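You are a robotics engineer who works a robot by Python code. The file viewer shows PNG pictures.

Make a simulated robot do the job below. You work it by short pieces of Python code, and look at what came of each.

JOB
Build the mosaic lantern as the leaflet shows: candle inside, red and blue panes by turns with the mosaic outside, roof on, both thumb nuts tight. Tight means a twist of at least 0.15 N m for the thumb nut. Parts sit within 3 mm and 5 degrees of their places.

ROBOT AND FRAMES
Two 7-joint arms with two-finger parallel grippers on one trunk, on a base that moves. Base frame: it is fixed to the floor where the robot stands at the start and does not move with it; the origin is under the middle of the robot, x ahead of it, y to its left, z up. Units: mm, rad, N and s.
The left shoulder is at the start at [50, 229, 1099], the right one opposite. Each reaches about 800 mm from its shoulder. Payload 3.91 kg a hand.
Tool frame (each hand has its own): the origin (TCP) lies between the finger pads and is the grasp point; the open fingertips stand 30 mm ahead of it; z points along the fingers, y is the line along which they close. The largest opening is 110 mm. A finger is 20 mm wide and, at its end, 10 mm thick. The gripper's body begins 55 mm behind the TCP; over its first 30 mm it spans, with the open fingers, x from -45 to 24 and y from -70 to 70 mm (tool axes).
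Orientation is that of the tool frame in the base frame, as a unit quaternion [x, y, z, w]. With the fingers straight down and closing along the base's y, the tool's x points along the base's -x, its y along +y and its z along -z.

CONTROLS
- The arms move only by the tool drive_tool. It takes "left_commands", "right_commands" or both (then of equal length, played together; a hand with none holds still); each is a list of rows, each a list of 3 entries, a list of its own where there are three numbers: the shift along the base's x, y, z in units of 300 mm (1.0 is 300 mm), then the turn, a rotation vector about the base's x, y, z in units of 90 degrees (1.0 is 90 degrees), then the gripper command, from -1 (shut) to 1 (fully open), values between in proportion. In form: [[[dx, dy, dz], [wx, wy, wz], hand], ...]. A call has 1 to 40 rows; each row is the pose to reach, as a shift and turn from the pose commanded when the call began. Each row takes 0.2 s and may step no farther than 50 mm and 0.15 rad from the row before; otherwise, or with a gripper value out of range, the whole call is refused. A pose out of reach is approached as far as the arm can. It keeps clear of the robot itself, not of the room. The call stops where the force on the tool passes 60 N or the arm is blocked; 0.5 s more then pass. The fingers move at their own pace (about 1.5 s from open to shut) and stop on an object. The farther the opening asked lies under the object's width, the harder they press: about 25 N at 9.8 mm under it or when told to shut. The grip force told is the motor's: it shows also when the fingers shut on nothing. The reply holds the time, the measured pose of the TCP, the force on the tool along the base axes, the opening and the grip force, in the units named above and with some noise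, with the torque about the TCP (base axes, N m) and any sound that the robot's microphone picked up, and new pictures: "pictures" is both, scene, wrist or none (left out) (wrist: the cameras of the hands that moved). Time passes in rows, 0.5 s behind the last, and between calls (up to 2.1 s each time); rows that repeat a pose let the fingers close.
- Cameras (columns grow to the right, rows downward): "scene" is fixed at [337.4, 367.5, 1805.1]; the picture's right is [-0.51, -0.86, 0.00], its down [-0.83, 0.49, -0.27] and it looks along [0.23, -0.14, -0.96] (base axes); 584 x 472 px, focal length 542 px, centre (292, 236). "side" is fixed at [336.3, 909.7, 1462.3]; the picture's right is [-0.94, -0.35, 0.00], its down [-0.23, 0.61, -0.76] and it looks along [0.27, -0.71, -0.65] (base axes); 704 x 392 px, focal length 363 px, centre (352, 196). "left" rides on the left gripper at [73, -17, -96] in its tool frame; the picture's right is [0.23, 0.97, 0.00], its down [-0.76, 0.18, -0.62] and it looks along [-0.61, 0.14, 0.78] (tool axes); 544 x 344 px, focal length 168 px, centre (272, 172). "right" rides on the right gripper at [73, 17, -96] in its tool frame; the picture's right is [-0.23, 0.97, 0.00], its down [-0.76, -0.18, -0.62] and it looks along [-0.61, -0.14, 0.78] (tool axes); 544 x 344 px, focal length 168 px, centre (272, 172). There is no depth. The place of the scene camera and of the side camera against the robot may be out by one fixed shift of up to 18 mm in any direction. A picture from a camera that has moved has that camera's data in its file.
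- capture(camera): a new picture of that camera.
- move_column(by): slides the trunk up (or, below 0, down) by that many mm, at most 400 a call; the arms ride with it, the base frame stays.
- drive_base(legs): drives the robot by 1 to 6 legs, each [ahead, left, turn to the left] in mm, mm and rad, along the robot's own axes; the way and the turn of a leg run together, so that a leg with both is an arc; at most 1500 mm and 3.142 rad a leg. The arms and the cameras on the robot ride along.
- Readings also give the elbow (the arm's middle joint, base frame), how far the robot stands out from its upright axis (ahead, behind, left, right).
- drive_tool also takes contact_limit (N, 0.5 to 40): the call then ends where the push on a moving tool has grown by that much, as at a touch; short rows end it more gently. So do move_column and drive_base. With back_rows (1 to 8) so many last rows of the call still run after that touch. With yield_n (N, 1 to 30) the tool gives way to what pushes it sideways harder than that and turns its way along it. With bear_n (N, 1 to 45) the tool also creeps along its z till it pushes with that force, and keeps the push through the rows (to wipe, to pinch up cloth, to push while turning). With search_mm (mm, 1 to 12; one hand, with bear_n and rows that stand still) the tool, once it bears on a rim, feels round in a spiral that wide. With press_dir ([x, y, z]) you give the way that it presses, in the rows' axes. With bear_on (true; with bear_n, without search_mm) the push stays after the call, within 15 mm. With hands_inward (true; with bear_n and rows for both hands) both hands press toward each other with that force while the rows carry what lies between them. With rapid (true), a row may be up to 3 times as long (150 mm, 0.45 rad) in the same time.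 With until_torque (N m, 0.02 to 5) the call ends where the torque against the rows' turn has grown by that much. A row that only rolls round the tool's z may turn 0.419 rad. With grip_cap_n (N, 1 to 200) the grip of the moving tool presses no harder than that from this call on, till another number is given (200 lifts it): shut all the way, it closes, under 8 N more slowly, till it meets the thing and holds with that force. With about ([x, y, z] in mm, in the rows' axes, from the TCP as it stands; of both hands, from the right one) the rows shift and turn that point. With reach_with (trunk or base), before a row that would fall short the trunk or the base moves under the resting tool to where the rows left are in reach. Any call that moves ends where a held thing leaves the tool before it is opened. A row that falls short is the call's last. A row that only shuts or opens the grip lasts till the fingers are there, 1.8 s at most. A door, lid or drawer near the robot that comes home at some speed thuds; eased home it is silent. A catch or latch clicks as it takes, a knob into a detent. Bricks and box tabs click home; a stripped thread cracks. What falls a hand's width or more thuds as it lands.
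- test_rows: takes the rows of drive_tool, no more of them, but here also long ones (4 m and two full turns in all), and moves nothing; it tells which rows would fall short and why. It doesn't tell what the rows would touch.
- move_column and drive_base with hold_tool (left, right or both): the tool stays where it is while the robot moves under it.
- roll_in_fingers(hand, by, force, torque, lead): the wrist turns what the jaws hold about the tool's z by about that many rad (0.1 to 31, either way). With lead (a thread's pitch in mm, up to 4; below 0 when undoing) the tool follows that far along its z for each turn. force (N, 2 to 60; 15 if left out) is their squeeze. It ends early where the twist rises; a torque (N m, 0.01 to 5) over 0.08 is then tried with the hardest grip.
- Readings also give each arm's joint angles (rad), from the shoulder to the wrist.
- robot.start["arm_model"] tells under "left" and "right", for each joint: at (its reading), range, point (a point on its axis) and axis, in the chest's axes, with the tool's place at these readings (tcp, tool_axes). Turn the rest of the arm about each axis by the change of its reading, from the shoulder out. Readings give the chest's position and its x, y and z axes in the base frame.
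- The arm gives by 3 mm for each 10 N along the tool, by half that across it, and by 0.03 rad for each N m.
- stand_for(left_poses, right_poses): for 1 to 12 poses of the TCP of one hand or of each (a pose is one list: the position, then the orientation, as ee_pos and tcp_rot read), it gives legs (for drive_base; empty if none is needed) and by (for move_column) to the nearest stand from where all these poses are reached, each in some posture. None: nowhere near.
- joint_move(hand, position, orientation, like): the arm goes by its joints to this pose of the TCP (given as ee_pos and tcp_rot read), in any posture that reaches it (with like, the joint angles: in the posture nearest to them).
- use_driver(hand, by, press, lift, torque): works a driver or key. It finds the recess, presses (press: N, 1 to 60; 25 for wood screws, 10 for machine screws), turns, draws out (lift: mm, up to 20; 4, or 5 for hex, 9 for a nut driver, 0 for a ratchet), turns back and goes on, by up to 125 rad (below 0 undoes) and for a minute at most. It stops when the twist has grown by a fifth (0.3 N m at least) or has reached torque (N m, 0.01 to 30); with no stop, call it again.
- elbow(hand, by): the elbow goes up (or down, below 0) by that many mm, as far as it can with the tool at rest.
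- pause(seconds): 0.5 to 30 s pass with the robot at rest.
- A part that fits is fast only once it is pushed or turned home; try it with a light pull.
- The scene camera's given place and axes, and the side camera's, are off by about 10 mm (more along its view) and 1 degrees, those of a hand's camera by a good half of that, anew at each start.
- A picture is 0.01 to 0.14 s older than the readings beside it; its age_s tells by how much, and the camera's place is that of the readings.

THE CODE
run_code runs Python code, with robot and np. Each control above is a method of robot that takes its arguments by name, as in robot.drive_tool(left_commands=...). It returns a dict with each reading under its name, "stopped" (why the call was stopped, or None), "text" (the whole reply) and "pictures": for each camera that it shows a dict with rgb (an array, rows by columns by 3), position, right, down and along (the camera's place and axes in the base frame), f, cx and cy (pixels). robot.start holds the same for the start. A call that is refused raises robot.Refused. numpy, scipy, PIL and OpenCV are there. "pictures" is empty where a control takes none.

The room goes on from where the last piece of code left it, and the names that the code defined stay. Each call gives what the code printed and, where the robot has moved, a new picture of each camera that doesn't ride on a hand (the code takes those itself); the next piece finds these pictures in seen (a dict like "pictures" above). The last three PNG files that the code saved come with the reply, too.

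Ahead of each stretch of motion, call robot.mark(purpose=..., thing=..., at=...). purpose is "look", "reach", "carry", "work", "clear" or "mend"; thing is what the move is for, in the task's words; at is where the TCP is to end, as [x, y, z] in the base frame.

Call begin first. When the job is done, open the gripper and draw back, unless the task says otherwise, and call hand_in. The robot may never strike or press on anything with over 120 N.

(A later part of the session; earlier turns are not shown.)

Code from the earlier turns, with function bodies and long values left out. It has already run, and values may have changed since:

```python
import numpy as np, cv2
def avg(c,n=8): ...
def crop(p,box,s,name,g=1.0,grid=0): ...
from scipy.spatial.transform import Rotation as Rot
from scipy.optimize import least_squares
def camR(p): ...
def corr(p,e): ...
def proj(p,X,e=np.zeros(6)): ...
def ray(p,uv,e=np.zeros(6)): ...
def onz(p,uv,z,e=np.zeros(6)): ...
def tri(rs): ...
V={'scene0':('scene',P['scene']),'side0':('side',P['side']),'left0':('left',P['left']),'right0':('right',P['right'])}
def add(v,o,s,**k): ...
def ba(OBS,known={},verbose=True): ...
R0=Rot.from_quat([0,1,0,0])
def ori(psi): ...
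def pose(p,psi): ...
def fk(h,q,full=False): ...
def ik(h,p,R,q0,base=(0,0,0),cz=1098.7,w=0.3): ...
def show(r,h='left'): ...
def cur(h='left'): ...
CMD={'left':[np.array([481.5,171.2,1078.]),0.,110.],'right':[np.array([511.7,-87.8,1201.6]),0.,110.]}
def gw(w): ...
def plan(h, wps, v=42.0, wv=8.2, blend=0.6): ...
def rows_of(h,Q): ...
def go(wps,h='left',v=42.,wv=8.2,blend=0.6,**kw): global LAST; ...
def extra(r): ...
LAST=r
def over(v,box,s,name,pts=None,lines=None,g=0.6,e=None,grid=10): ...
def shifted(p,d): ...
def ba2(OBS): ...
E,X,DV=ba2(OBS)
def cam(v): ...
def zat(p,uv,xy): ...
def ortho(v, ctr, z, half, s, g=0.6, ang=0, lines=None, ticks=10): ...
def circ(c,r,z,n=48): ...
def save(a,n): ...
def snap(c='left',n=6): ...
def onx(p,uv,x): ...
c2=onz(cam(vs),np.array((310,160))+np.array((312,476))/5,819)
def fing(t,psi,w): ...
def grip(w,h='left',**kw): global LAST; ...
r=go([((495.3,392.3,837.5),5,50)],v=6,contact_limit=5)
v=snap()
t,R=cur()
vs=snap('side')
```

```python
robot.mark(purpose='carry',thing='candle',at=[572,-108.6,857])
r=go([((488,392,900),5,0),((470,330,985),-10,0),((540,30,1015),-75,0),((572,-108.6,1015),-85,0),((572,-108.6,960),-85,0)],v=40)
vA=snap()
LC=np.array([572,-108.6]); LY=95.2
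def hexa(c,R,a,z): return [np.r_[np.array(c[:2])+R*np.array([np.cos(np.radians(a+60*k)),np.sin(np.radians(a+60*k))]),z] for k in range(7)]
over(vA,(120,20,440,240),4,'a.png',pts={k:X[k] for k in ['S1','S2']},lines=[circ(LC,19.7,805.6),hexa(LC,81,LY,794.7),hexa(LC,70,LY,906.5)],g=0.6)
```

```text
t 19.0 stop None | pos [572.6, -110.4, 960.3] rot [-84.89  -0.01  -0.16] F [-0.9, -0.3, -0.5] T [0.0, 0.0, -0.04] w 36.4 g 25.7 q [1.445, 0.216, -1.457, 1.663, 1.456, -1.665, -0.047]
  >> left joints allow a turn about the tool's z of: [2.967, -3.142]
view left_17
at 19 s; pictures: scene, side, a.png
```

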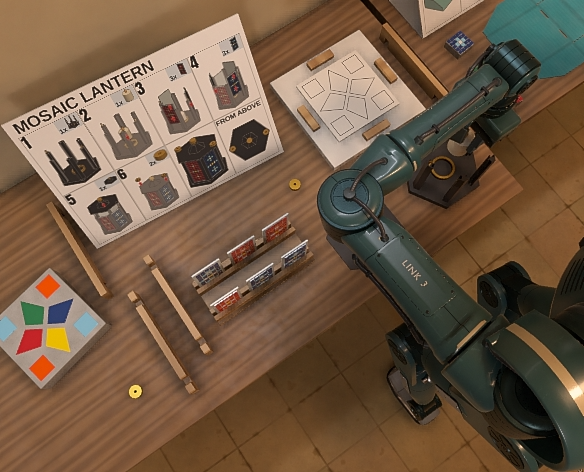

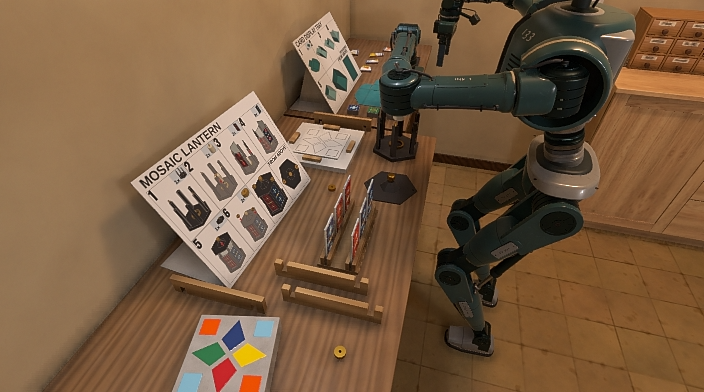

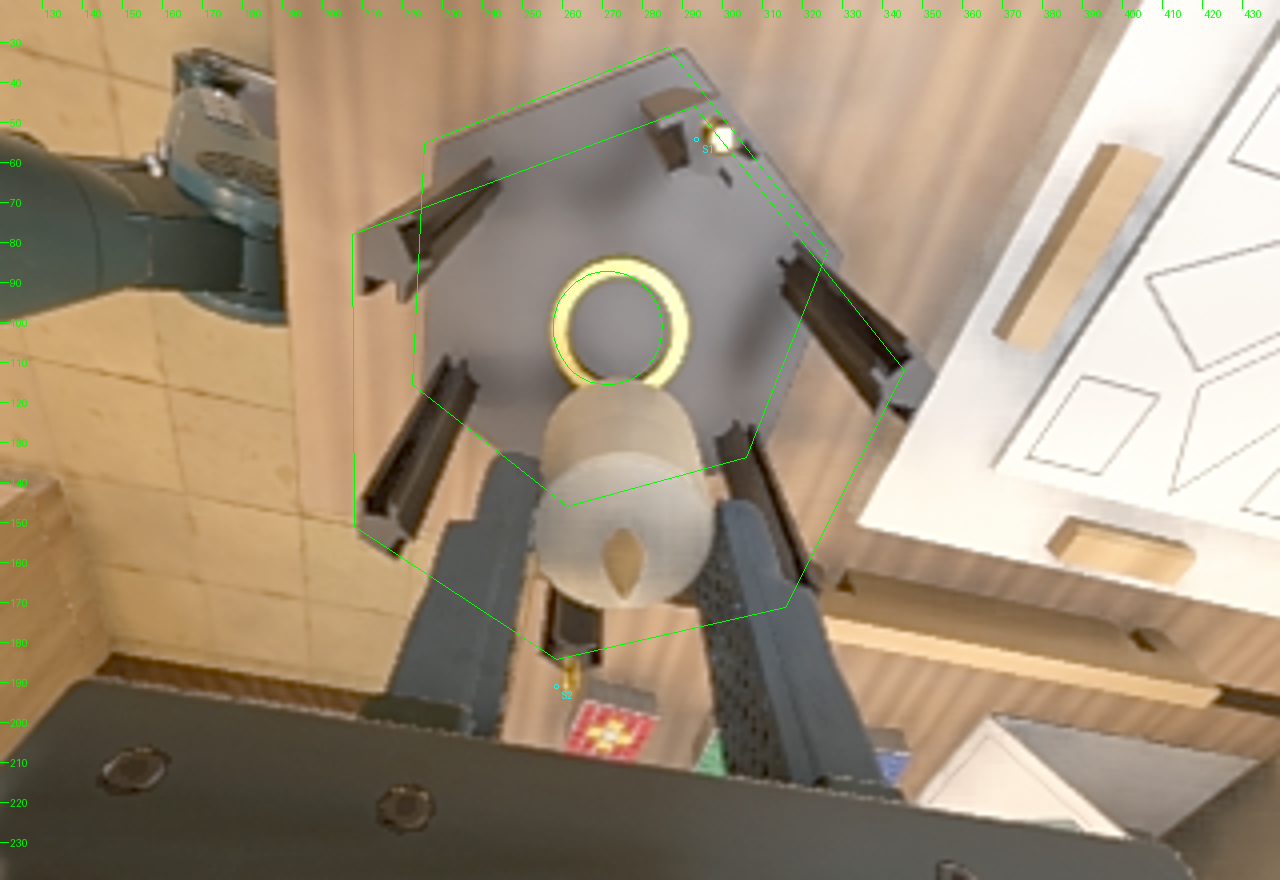

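```python
from scipy.ndimage import map_coordinates
def edge_meas(p,pts,tan,rng=2.5,pol=0):
    # pts Nx3 with tangents; returns uv, normal, weight
    img=(p['rgb']/255.)**1.0
    uv=proj(p,pts); t=proj(p,pts+0.2*tan)-uv; t/=np.linalg.norm(t,axis=1)[:,None]+1e-12; n=np.stack([-t[:,1],t[:,0]],1)
    s=np.arange(-rng-0.5,rng+0.51,0.125); prof=0
    for k in (-0.7,0,0.7):
        S=uv[:,None]+s[None,:,None]*n[:,None]+k*t[:,None]-0.5
        prof=prof+np.stack([cv2.remap(img[...,c].astype(np.float32),S[...,0].astype(np.float32),S[...,1].astype(np.float32),cv2.INTER_CUBIC) for c in range(3)],-1)/3
    d=prof[:,8:]-prof[:,:-8]; sm=s[4:-4]; g=np.linalg.norm(d,axis=2)
    if pol: g=g*(d.sum(2)*pol>0)
    i=g.argmax(1); ok=(i>0)&(i<len(sm)-1)&(uv[:,0]>3)&(uv[:,0]<img.shape[1]-3)&(uv[:,1]>3)&(uv[:,1]<img.shape[0]-3)
    return uv+sm[i][:,None]*n,n,g.max(1)*ok
def fitcirc(p,c,r,z,a0=0,a1=360,rng=4,fixr=False,pol=0):
    a=np.radians(np.linspace(a0,a1,60)); x=np.array([c[0],c[1],r],float)
    f=lambda x:np.stack([x[0]+x[2]*np.cos(a),x[1]+x[2]*np.sin(a),np.full(60,z)],1); tan=np.stack([-np.sin(a),np.cos(a),0*a],1)
    for g in (rng,2,1.2):
        uv,n,w=edge_meas(p,f(x),tan,g,pol); k=w>0.03
        s=least_squares(lambda x:np.r_[((proj(p,f(x))-uv)*n).sum(1)[k],(x[2]-r)*(100 if fixr else 0.1)],x,loss='cauchy',f_scale=0.25); x=s.x
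    return x,round(float(np.median(np.abs(s.fun))),2)
p=cam(vA); print(p['position'])
ro=fitcirc(p,(576.5,-108),24.5,805.6,-40,230,1.5); ri=fitcirc(p,(576.5,-108),19.5,805.6,-40,230,1.5); print(ro,ri)
t,R=cur(); print(t,fitcirc(p,t+[1,-2,0],19,t[2]-22.6),fitcirc(p,t,19,t[2]-62.6,20,190,fixr=True))
save(ortho(vA,ro[0],906.5,85,7,g=0.6,ang=5.2),'a.png')
vr=snap('right'); crop(V[vr][1],(370,10,544,170),6,'b.png',0.6,10)
```

```text
[ 549.23  -39.27 1058.25]
(array([ 576.56, -108.34,   24.55]), 0.08) (array([ 576.32, -108.28,   19.31]), 0.07)
[ 572.6 -110.4  960.3] (array([ 576.07, -111.54,   19.42]), 0.21) (array([ 575.72, -110.64,   19.  ]), 0.23)
view right_18
at 19 s; pictures: a.png, b.png
```

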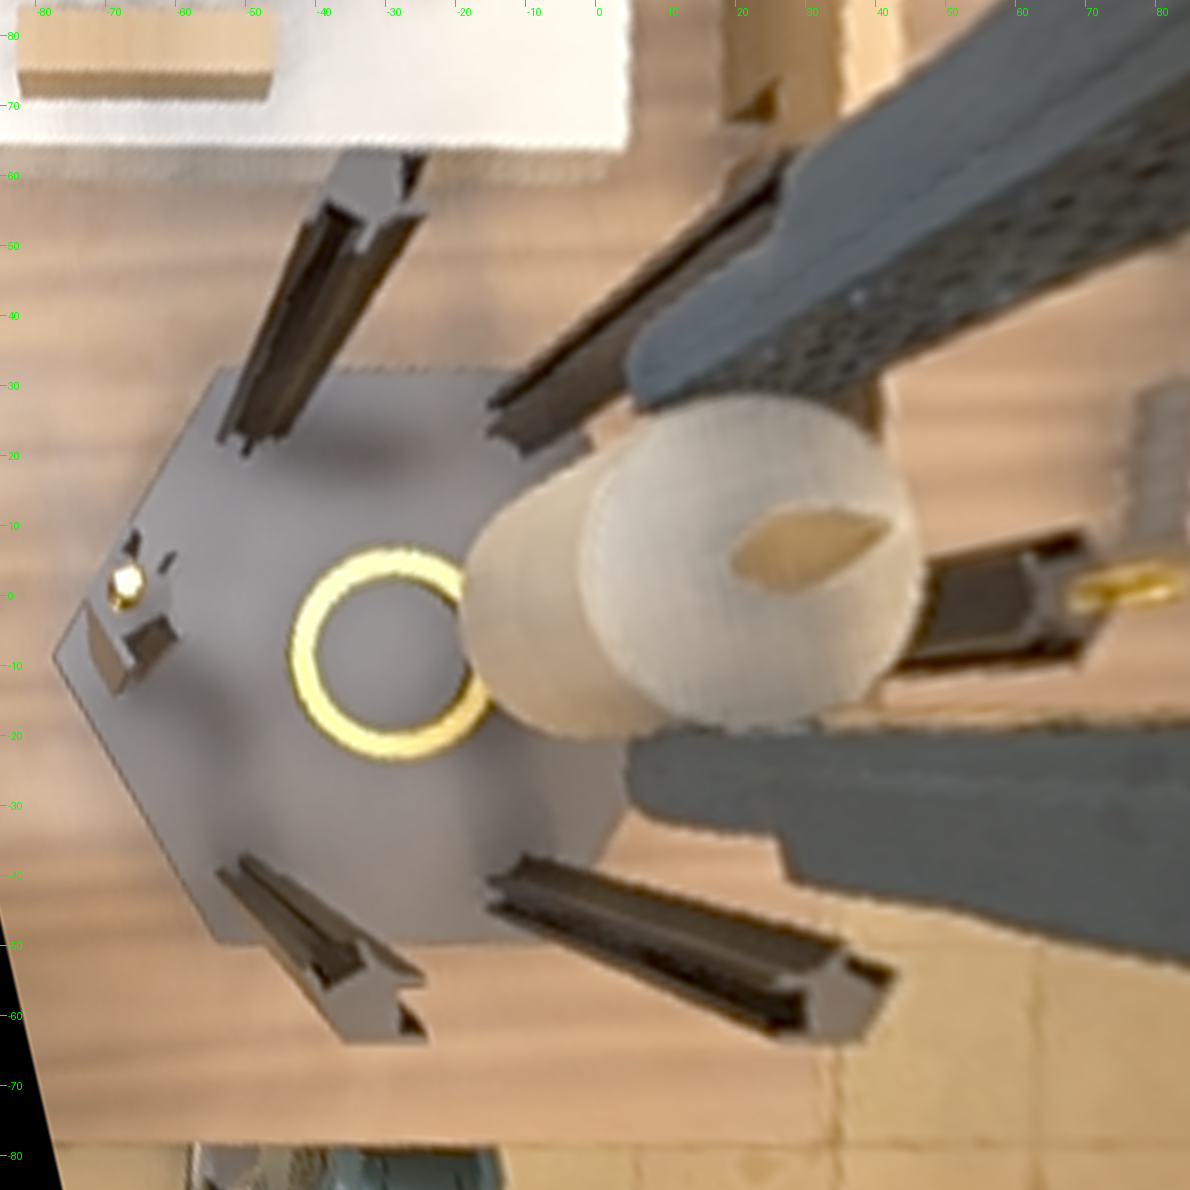

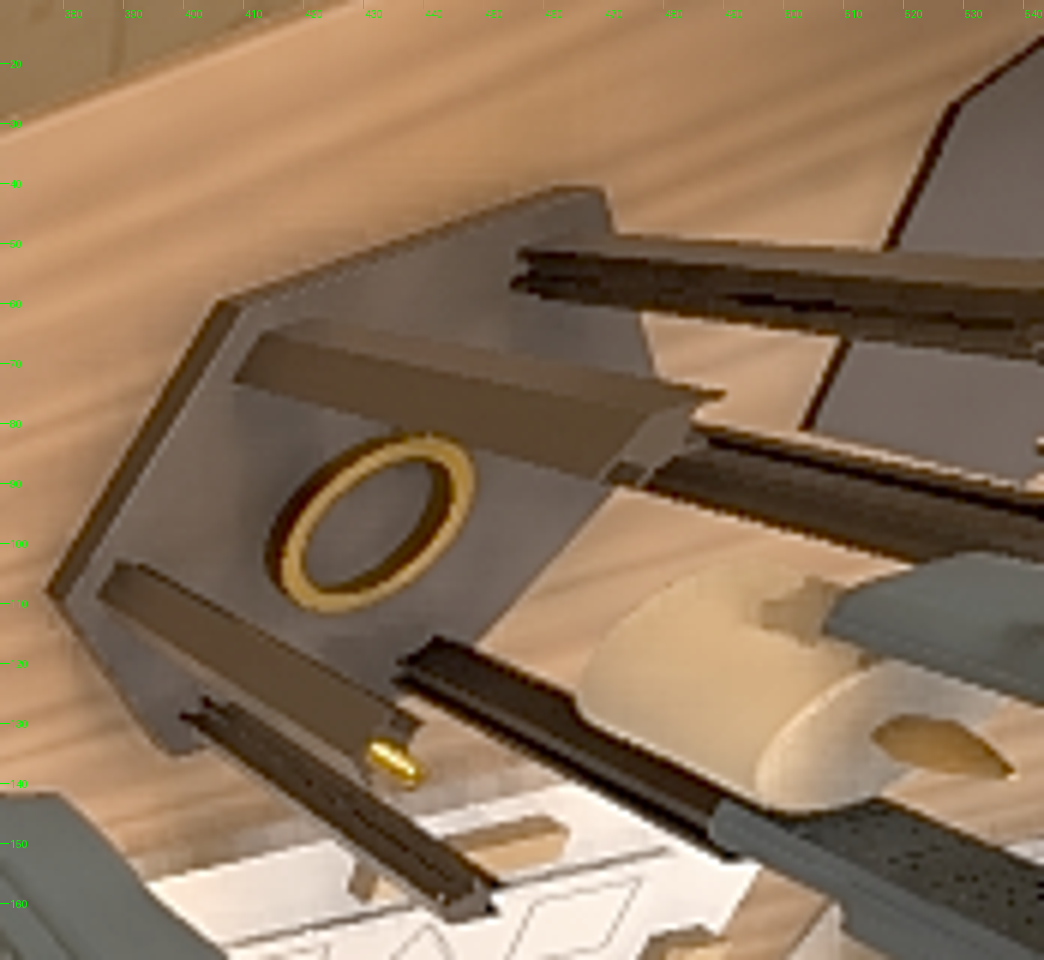

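```python
CT=np.array([[0.2276,0.9738,0],[-0.7615,0.178,-0.6232],[-0.607,0.1419,0.782]]).T
u,s_,vt=np.linalg.svd(CT); CT=u@vt
def tool_of(p):
    Rt=camR(p)@CT.T; return p['position']-Rt@np.array([73,-17,-96.]),Rt
for v_ in V:
    if V[v_][0]=='left':
        p=V[v_][1]; t_,Rt=tool_of(p); print(v_,t_,np.degrees((Rot.from_matrix(Rt)*R0.inv()).as_euler('zyx')),p.get('ee'),p.get('cmd'),p['f'],p['cx'],p['cy'],round(p['sd'],1))
for i in range(3):
    p=robot.capture(camera='left')['pictures']['left']; print(p['position'],p['along'])
print(V[vr][1]['position'],V['right3'][1]['position'],V[vr][1]['along'],V['right3'][1]['along'])
```

```text
left0 [ 323.9   261.94 1017.96] [ 0.01 -0.06 -0.05] None None 167.7 272.0 172.0 3.6
left1 [ 483.83  170.32 1019.1 ] [-0.06 -0.06  0.06] None None 167.7 272.0 172.0 2.7
left2 [ 482.95  170.51 1078.54] [-0.01  0.03 -0.04] None None 167.7 272.0 172.0 4.1
left3 [461.15 340.54 930.06] [-0.05 -0.2  -0.  ] None None 167.7 272.0 172.0 2.4
left_11 [463.77 341.66 838.85] [-0.02 -0.04 -0.01] [462.5 342.9 837.2] [array([463. , 343.5, 838. ]), np.float64(0.0), np.float64(54.0)] 167.7 272.0 172.0 3.6
left_14 [499.03 393.15 856.69] [ 4.72  0.13 -0.12] [498.5 393.  857.7] [array([497., 393., 856.]), np.float64(5.0), np.float64(56.0)] 167.7 272.0 172.0 5.9
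left_15 [497.17 393.07 841.6 ] [ 4.83  0.14 -0.07] [494.8 392.8 841.6] [array([495.1, 392.8, 841.1]), np.float64(5.0), 0] 167.7 272.0 172.0 5.9
left_17 [ 574.91 -111.44  960.95] [-84.95  -0.03  -0.19] [ 572.6 -110.4  960.3] [array([ 572. , -108.6,  960. ]), np.float64(-85.0), np.float64(0.0)] 167.7 272.0 172.0 3.6
[ 551.5  -39.9 1056.7] [ 0.2  -0.59 -0.78]
[ 551.5  -39.9 1056.7] [ 0.2  -0.59 -0.78]
[ 551.5  -39.9 1056.7] [ 0.2  -0.59 -0.78]
[ 427.  -367.9 1125.6] [ 426.9 -368.2 1125.5] [ 0.61 -0.14 -0.78] [ 0.61 -0.14 -0.78]
at 19 s; pictures: none, as the robot has not moved
```

```python
r=go([((573,-107.6,878),-85,0)],v=22)
vB=snap(); vr=snap('right')
p=cam(vB); t,Rt=tool_of(V[vB][1]); print(t)
ro=fitcirc(p,(576.5,-108),24.5,805.6,20,180,2.5); print(ro)
print(fitcirc(p,t+[1,0,0],19,t[2]-23),fitcirc(p,t+[1,0,0],19,t[2]-63,20,190,fixr=True,rng=2))
save(ortho(vB,ro[0],906.5,85,7,g=0.6,ang=5.2),'a.png')
crop(V[vr][1],(370,40,544,150),6,'b.png',0.6,10)
crop(V[vB][1],(60,0,484,240),3,'c.png',0.6,20)
```

```text
t 20.4 stop None | pos [574.1, -107.6, 876.1] rot [-84.89  -0.01  -0.16] F [0.4, -0.1, 0.2] T [0.01, -0.02, 0.03] w 36.4 g 25.7 q [1.307, 0.22, -1.555, 1.62, 1.312, -1.539, -0.08]
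  >> left joints allow a turn about the tool's z of: [2.967, -3.316]
view left_19
view right_20
[ 575.19 -107.7   875.9 ]
(array([ 575.73, -107.48,   24.16]), 0.07)
(array([ 576.27, -107.64,   19.36]), 0.21) (array([ 576.04, -106.68,   19.  ]), 0.17)
at 20 s; pictures: scene, side, a.png, b.png, c.png
```

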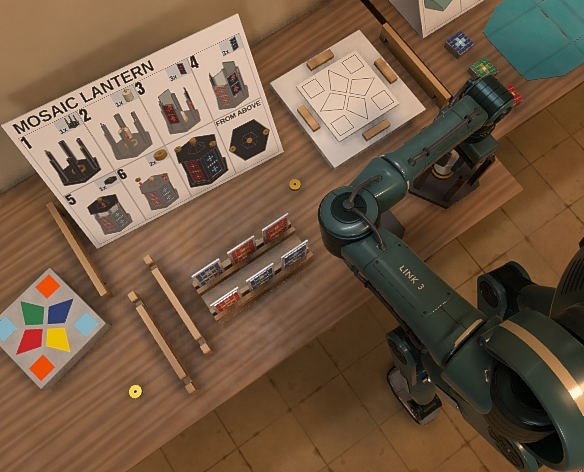

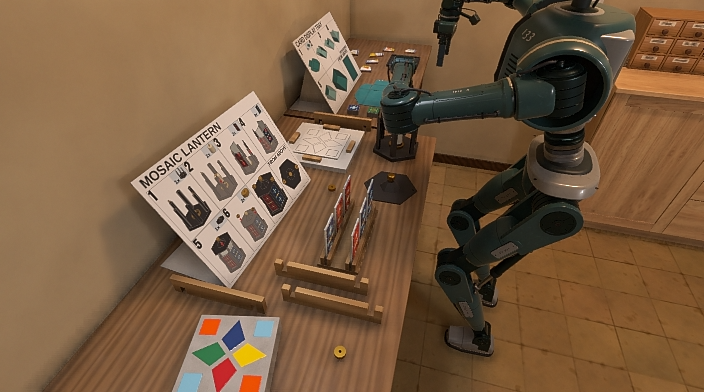

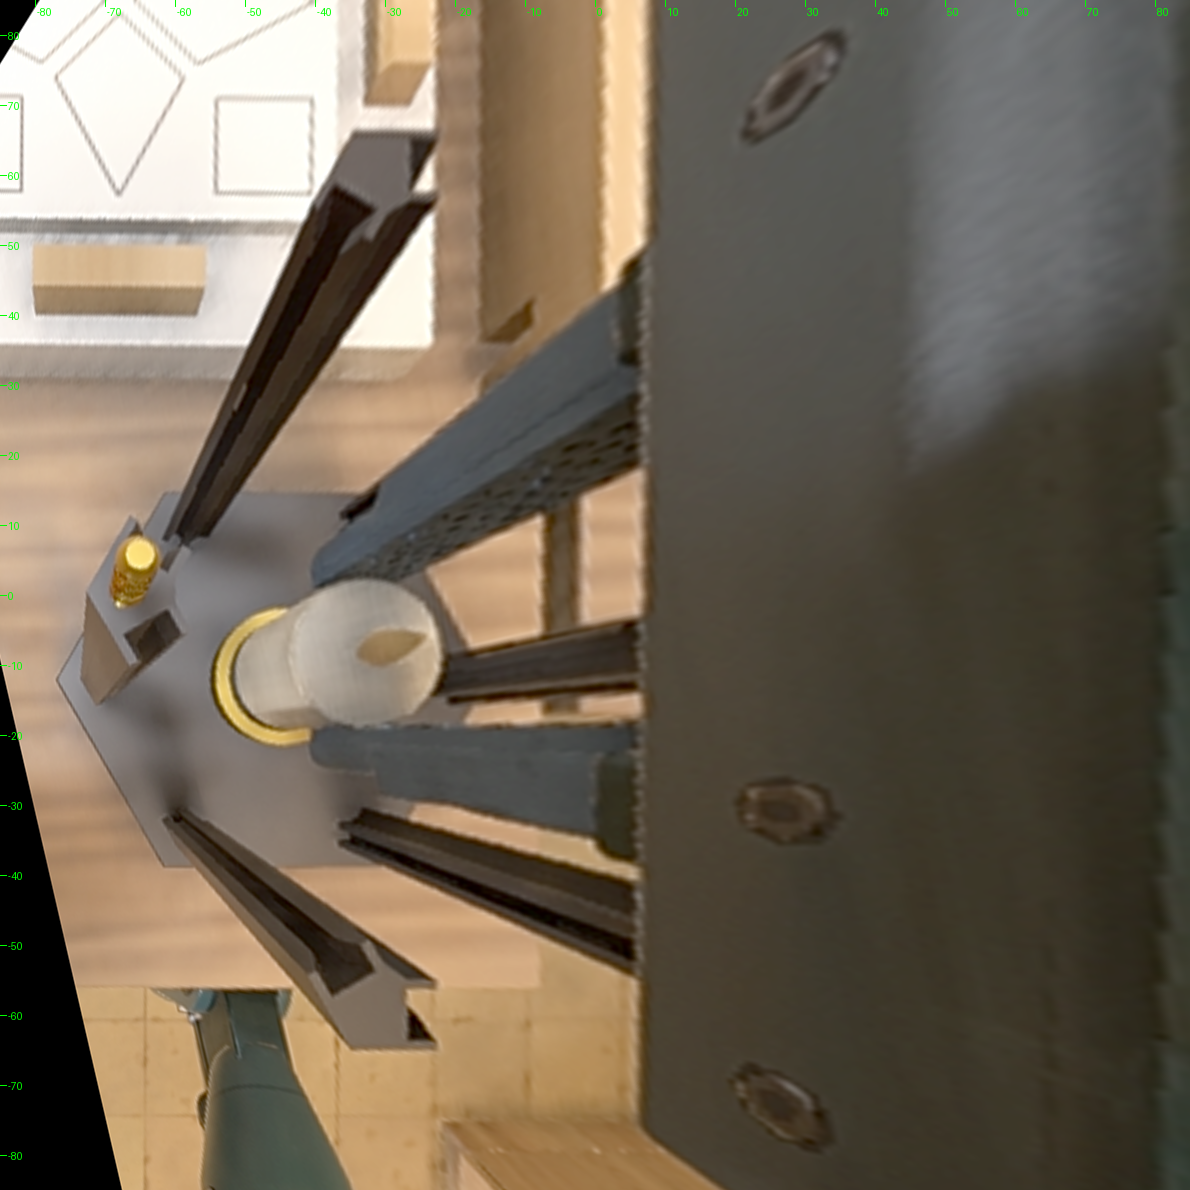

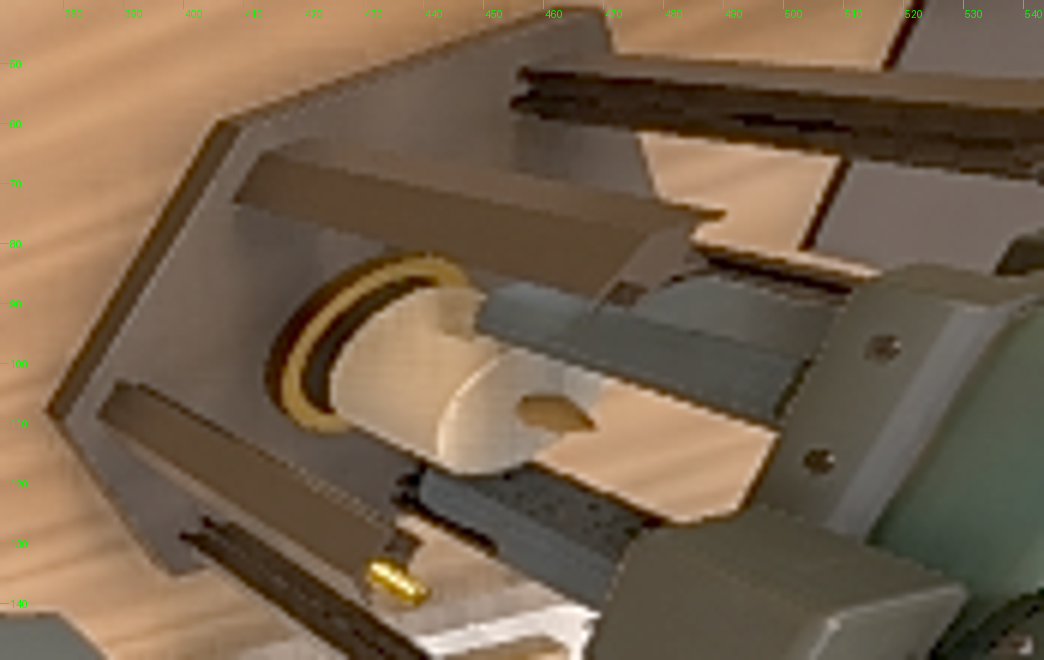

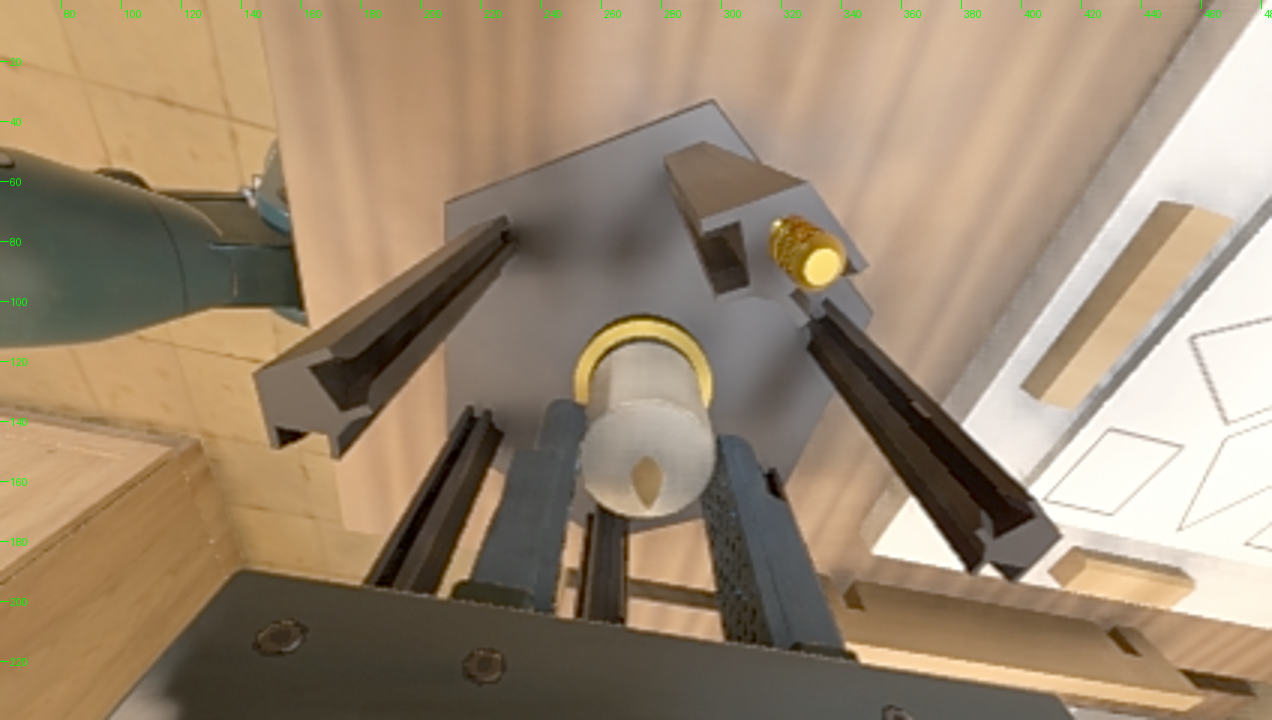

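```python
r=go([((572.8,-108,870),-85,0),((572.8,-108,853),-85,0)],v=4,contact_limit=5)
vC=snap(); vr=snap('right')
print(tool_of(V[vC][1])[0])
crop(V[vr][1],(370,40,544,150),6,'b.png',0.6,10)
crop(V[vC][1],(60,0,484,240),3,'c.png',0.6,20)
```

```text
t 22.4 stop stopped in row 8 (left hand): the force on the tool changed by as much as was asked; the commanded pose now lies on the row's line, as far along as the tool got | pos [572.0, -109.5, 859.1] rot [-84.89  -0.01  -0.16] F [0.7, -0.1, 0.5] T [-0.02, -0.01, -0.03] w 36.4 g 24.9 q [1.278, 0.215, -1.573, 1.602, 1.283, -1.513, -0.086]
  >> left joints allow a turn about the tool's z of: [2.967, -3.316]
  >> stopped in row 8 (left hand): the force on the tool changed by as much as was asked; the commanded pose now lies on the row's line, as far along as the tool got
view left_21
view right_22
[ 573.06 -109.89  859.83]
at 22 s; pictures: scene, side, b.png, c.png
```

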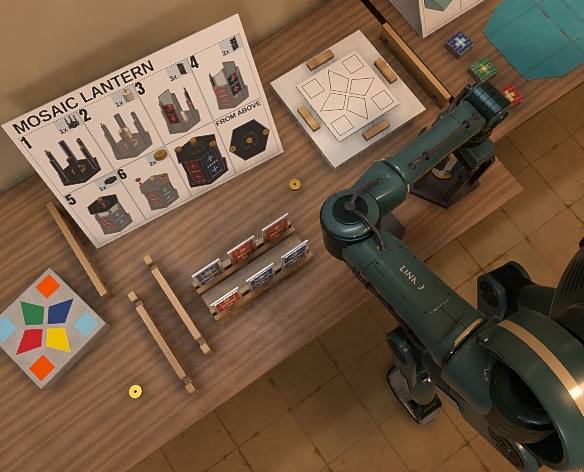

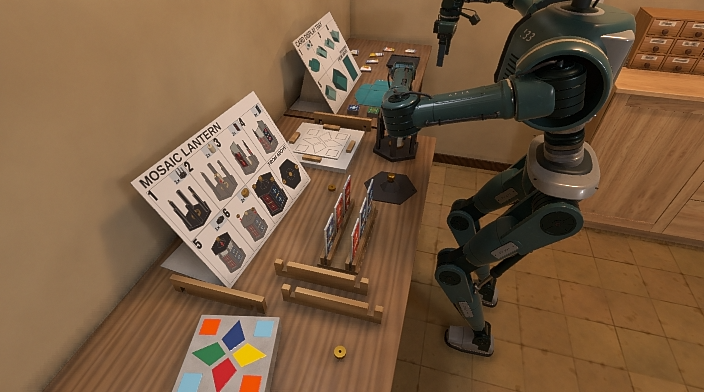

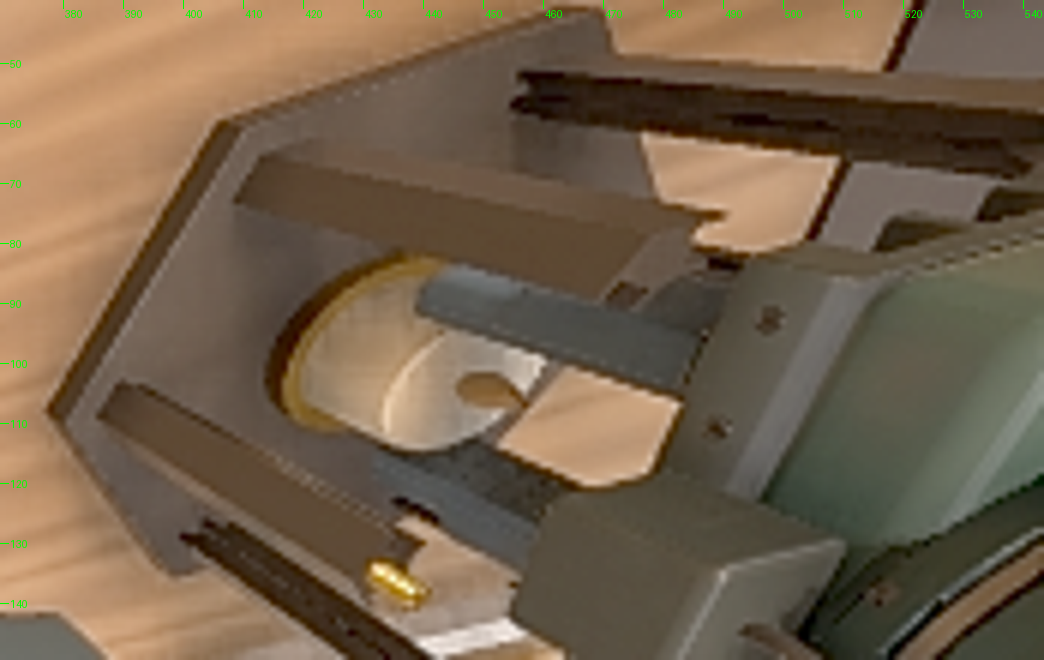

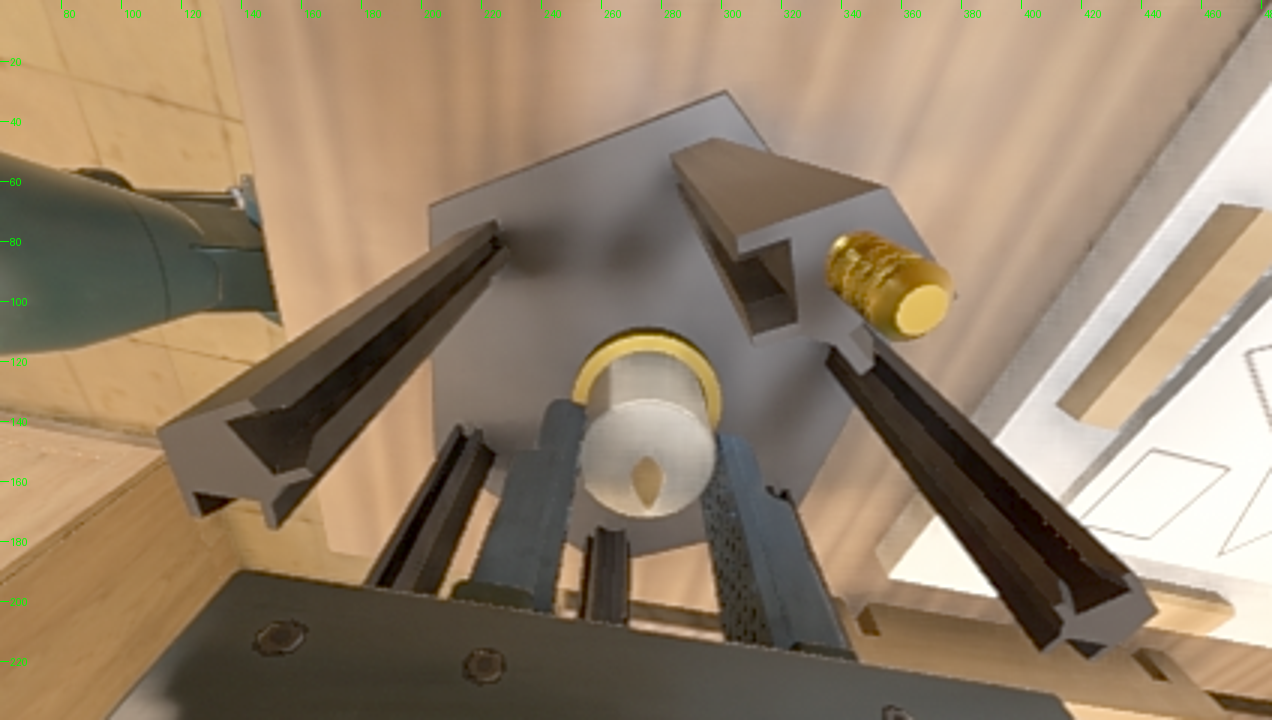

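```python
T30=np.tan(np.pi/6)
PN=['no','ni','g1','g2','tl','tb','H','Rb','rz','ro','ri']
M=dict(no=64,ni=53.5,g1=55.2,g2=62.2,tl=24,tb=28,H=113,Rb=81.5,rz=10,ro=24.3,ri=19.5)
def fpt(k,n,t,z):
    a=np.radians(60*k); return np.array([n*np.cos(a)-t*np.sin(a),n*np.sin(a)+t*np.cos(a),z])
def half(M): return dict(oc=(M['no'],M['no']*T30),ot=(M['no'],M['tl']),g2l=(M['g2'],M['tl']),g2b=(M['g2'],M['tb']),g1b=(M['g1'],M['tb']),g1l=(M['g1'],M['tl']),it=(M['ni'],M['tl']),ic=(M['ni'],M['ni']*T30))
def mp(M,k,s,n,top=1):
    if n=='B': return fpt(k,M['Rb']*np.cos(np.pi/6),s*M['Rb']/2,0)
    a,b=half(M)[n]; return fpt(k,a,s*b,M['H']*top)
def toW(L,x): # L: x,y,z,yaw(deg),tiltx,tilty(rad)
    return (Rot.from_rotvec([L[4],L[5],0])*Rot.from_euler('z',L[3],degrees=True)).apply(x)+L[:3]
pk={vC:((60,0),3,[((2,-1,'oc'),(888,187)),((2,-1,'ot'),(736,239)),((2,-1,'g2l'),(740,254)),((2,-1,'g2b'),(790,239)),((2,-1,'g1b'),(797,320)),((2,-1,'g1l'),(752,334)),((1,1,'it'),(866,375)),((2,-1,'oc',0),(716,138)),((2,-1,'ot',0),(670,156)),((2,-1,'B'),(728,92)),((2,1,'B'),(430,207)),
((2,1,'oc'),(157,431)),((2,1,'ot'),(250,398)),((2,1,'g2l'),(256,409)),((2,1,'g2b'),(226,420)),((2,1,'g1b'),(274,472)),((3,-1,'ot'),(199,519)),((3,-1,'g2b'),(194,494)),((3,-1,'g1b'),(258,501)),((3,-1,'it'),(277,529)),
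((1,-1,'oc'),(1158,610)),((1,-1,'ot'),(1131,570)),((1,-1,'g2b'),(1131,595)),((1,-1,'g1b'),(1077,612)),((0,1,'ot'),(1091,660)),((0,1,'it'),(1043,652))]),
vB:((60,0),3,[((2,-1,'oc'),(808,182)),((2,-1,'ot'),(701,220)),((2,-1,'g2b'),(741,221)),((2,-1,'g1b'),(749,283)),((2,-1,'g1l'),(717,293)),((1,1,'ot'),(869,268)),((2,-1,'oc',0),(702,142)),((2,-1,'ot',0),(664,158)),
((2,1,'oc'),(254,373)),((2,1,'ot'),(328,348)),((2,1,'g2b'),(310,368)),((2,1,'g1b'),(343,410)),((3,-1,'ot'),(273,448)),((3,-1,'g2b'),(275,428)),((3,-1,'g1b'),(328,433)),((3,-1,'it'),(340,458)),
((1,-1,'oc'),(1062,536)),((1,-1,'ot'),(1038,497)),((1,-1,'g2b'),(1036,519)),((1,-1,'g1b'),(992,536)),((0,1,'ot'),(1014,581)),((0,1,'it'),(972,574)),((2,-1,'B'),(714,102)),((2,1,'B'),(446,204)),((1,-1,'B'),(872,313))]),
vA:((120,20),4,[((2,-1,'B'),(686,52)),((2,1,'B'),(436,149)),((1,-1,'B'),(843,256)),((2,1,'oc'),(357,233)),((1,-1,'oc'),(936,379)),((3,1,'oc'),(361,531))])}
vs_=list(pk); cams=[cam(v_) for v_ in vs_]
def res(x):
    m=dict(M); m.update(zip(PN[:8],x[:8])); r=[]
    Ls=x[8:].reshape(-1,6)
    for v_,p,L in zip(vs_,cams,Ls):
        o,s,l=pk[v_]; r+=list(((proj(p,toW(L,np.array([mp(m,*a) for a,b in l])))-(np.array([b for a,b in l])/s+o))/0.4).ravel())+list(L[4:]/0.01)
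    r+=list((Ls[:,2]-Ls[:,2].mean())/0.6)+[(m['Rb']-81.5)/0.5]
    return r
s=least_squares(res,np.r_[[M[k] for k in PN[:8]],np.tile([576,-108,795,5.2,0,0],3)],loss='soft_l1',x_scale='jac'); M.update(zip(PN[:8],s.x[:8])); print({k:round(float(a),2) for k,a in M.items()}); LL=dict(zip(vs_,s.x[8:].reshape(-1,6)))
for k in LL: print(k,LL[k][:4],np.degrees(LL[k][4:]))
print(np.abs(s.fun).max(),np.std(s.fun))
```

```text
{'no': 62.63, 'ni': 53.49, 'g1': 54.63, 'g2': 61.39, 'tl': 24.4, 'tb': 28.46, 'H': 111.88, 'Rb': 81.19, 'rz': 10.0, 'ro': 24.3, 'ri': 19.5}
left_21 [ 573.94 -107.81  798.86    5.12] [ 0.   -0.03]
left_19 [ 575.59 -107.27  797.39    5.12] [-0.02 -0.09]
left_17 [ 576.8  -108.15  797.57    5.15] [ 0.13 -0.51]
4.997513043219435 1.2819974579527533
at 22 s; pictures: none, as the robot has not moved
```

```python
robot.mark(purpose='clear',thing='candle',at=[572,-109,975])
grip(48)
PC={n:(X[n+'a']+X[n+'b'])/2 for n in ['N1','N2','N3','F1','F2','F3']}
robot.mark(purpose='reach',thing='red pane',at=[611,253,906])
r=go([((572,-109,985),-85,48),((611,253,985),-85,28),((611,253,942),-85,28)],v=42)
v=snap(); t,Rt=tool_of(V[v][1]); print(t)
over(v,(190,40,360,220),6,'a.png',pts=X,g=0.9)
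save(ortho(v,t,899.5,(50,35),10,g=1,ang=5),'b.png')
vr=snap('right'); crop(V[vr][1],(370,40,544,150),6,'c.png',0.6,10)
```

```text
t 23.1 stop None | pos [573.6, -108.9, 858.6] rot [-84.89  -0.01  -0.16] F [0.1, -0.1, 0.1] T [0.03, 0.01, 0.03] w 48.5 g 0.1 q [1.278, 0.213, -1.571, 1.599, 1.283, -1.513, -0.087]
  >> left_mean force: [0.03, -0.21, 0.01]
  >> right_mean force: [0.02, -0.27, 0.22]
  >> left joints allow a turn about the tool's z of: [2.967, -3.316]
t 26.3 stop None | pos [613.2, 253.2, 942.4] rot [-85.06   0.16  -0.01] F [0.1, -0.3, 0.5] T [0.0, -0.01, 0.02] w 29.1 g 0.1 q [1.353, 1.129, -1.37, 1.749, 1.48, -1.592, -0.874]
  >> left joints allow a turn about the tool's z of: [2.094, -3.84]
view left_23
[613.51 252.95 941.14]
view right_24
at 26 s; pictures: scene, side, a.png, b.png, c.png
```

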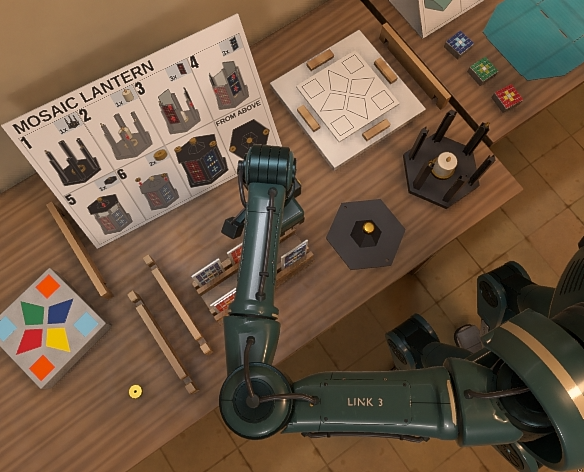

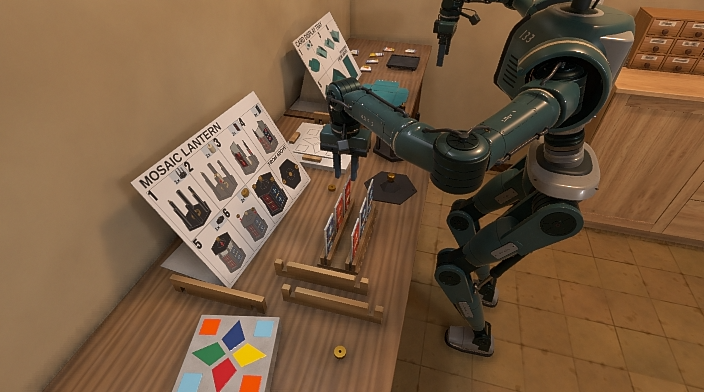

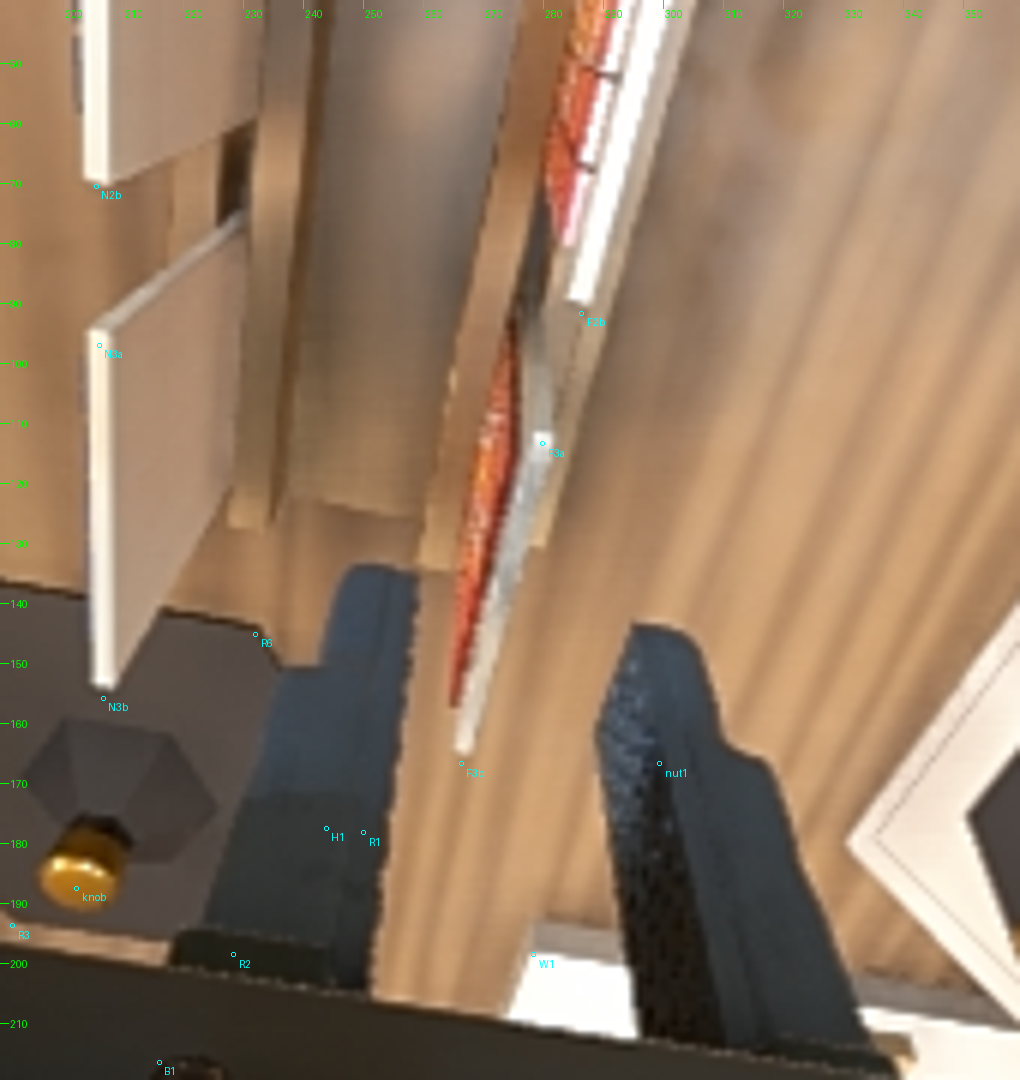

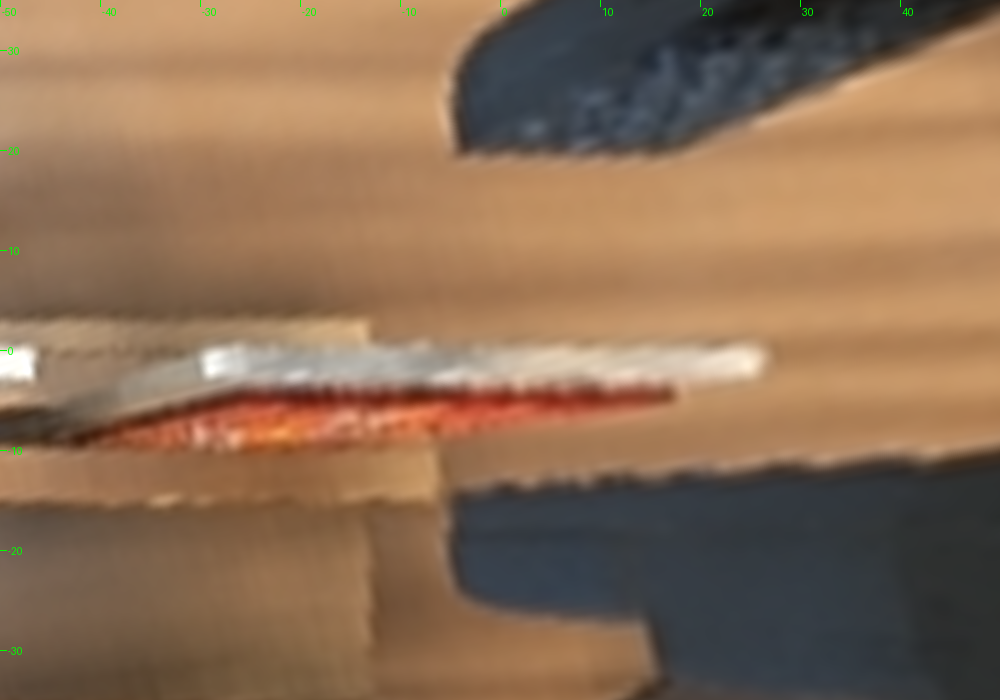

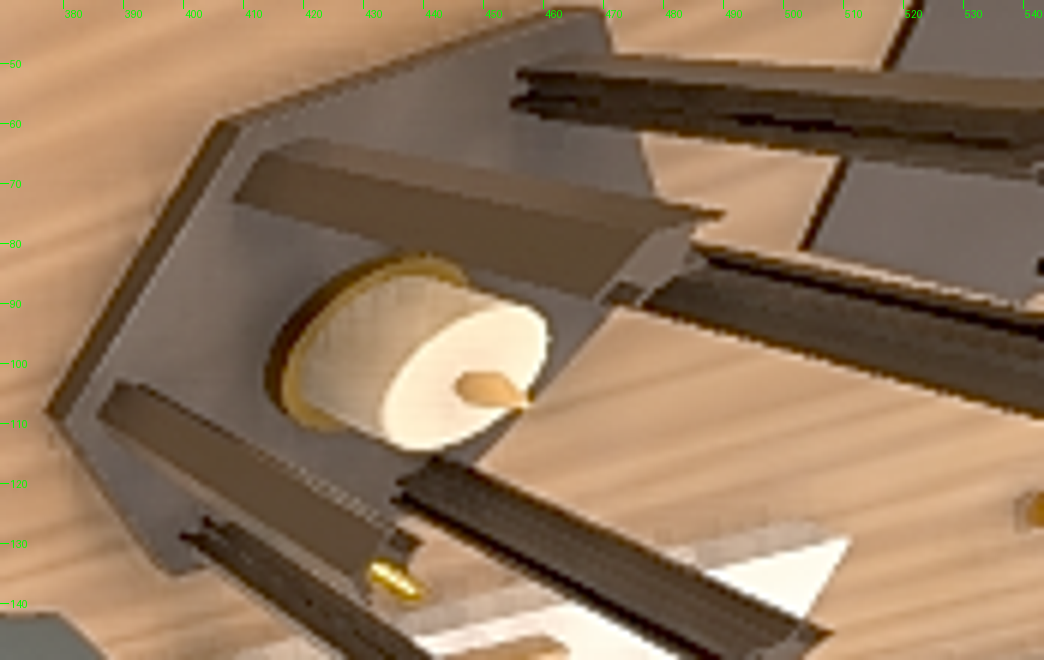

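```python
r=go([((608.7,254.2,925),-85,22),((608.7,254.2,907),-85,20)],v=20)
v0=snap(); print(tool_of(V[v0][1])[0])
grip(0)
v=snap(); t,Rt=tool_of(V[v][1]); print(t)
over(v,(190,40,360,220),6,'a.png',g=0.9)
save(np.vstack([ortho(v0,t,899.5,(50,25),10,g=1,ang=5),ortho(v,t,899.5,(50,25),10,g=1,ang=5)]),'b.png')
```

```text
t 27.3 stop None | pos [610.9, 256.4, 906.0] rot [-85.06   0.32  -0.01] F [-0.8, -0.2, 0.1] T [0.0, 0.02, -0.01] w 20.5 g 0.0 q [1.283, 1.131, -1.391, 1.738, 1.438, -1.513, -0.883]
  >> left joints allow a turn about the tool's z of: [2.094, -3.84]
view left_25
[612.1  254.82 906.84]
t 28.0 stop None | pos [610.9, 256.4, 906.1] rot [-85.06   0.32  -0.01] F [0.4, 0.7, -0.6] T [0.0, 0.01, 0.0] w 4.9 g 25.2 q [1.283, 1.131, -1.391, 1.738, 1.438, -1.513, -0.883]
  >> left_mean force: [-0.09, 0.23, 0.24]
  >> right_mean force: [-0.19, -0.09, 0.13]
  >> left joints allow a turn about the tool's z of: [2.094, -3.84]
view left_26
[612.14 254.91 906.85]
at 28 s; pictures: scene, side, a.png, b.png
```

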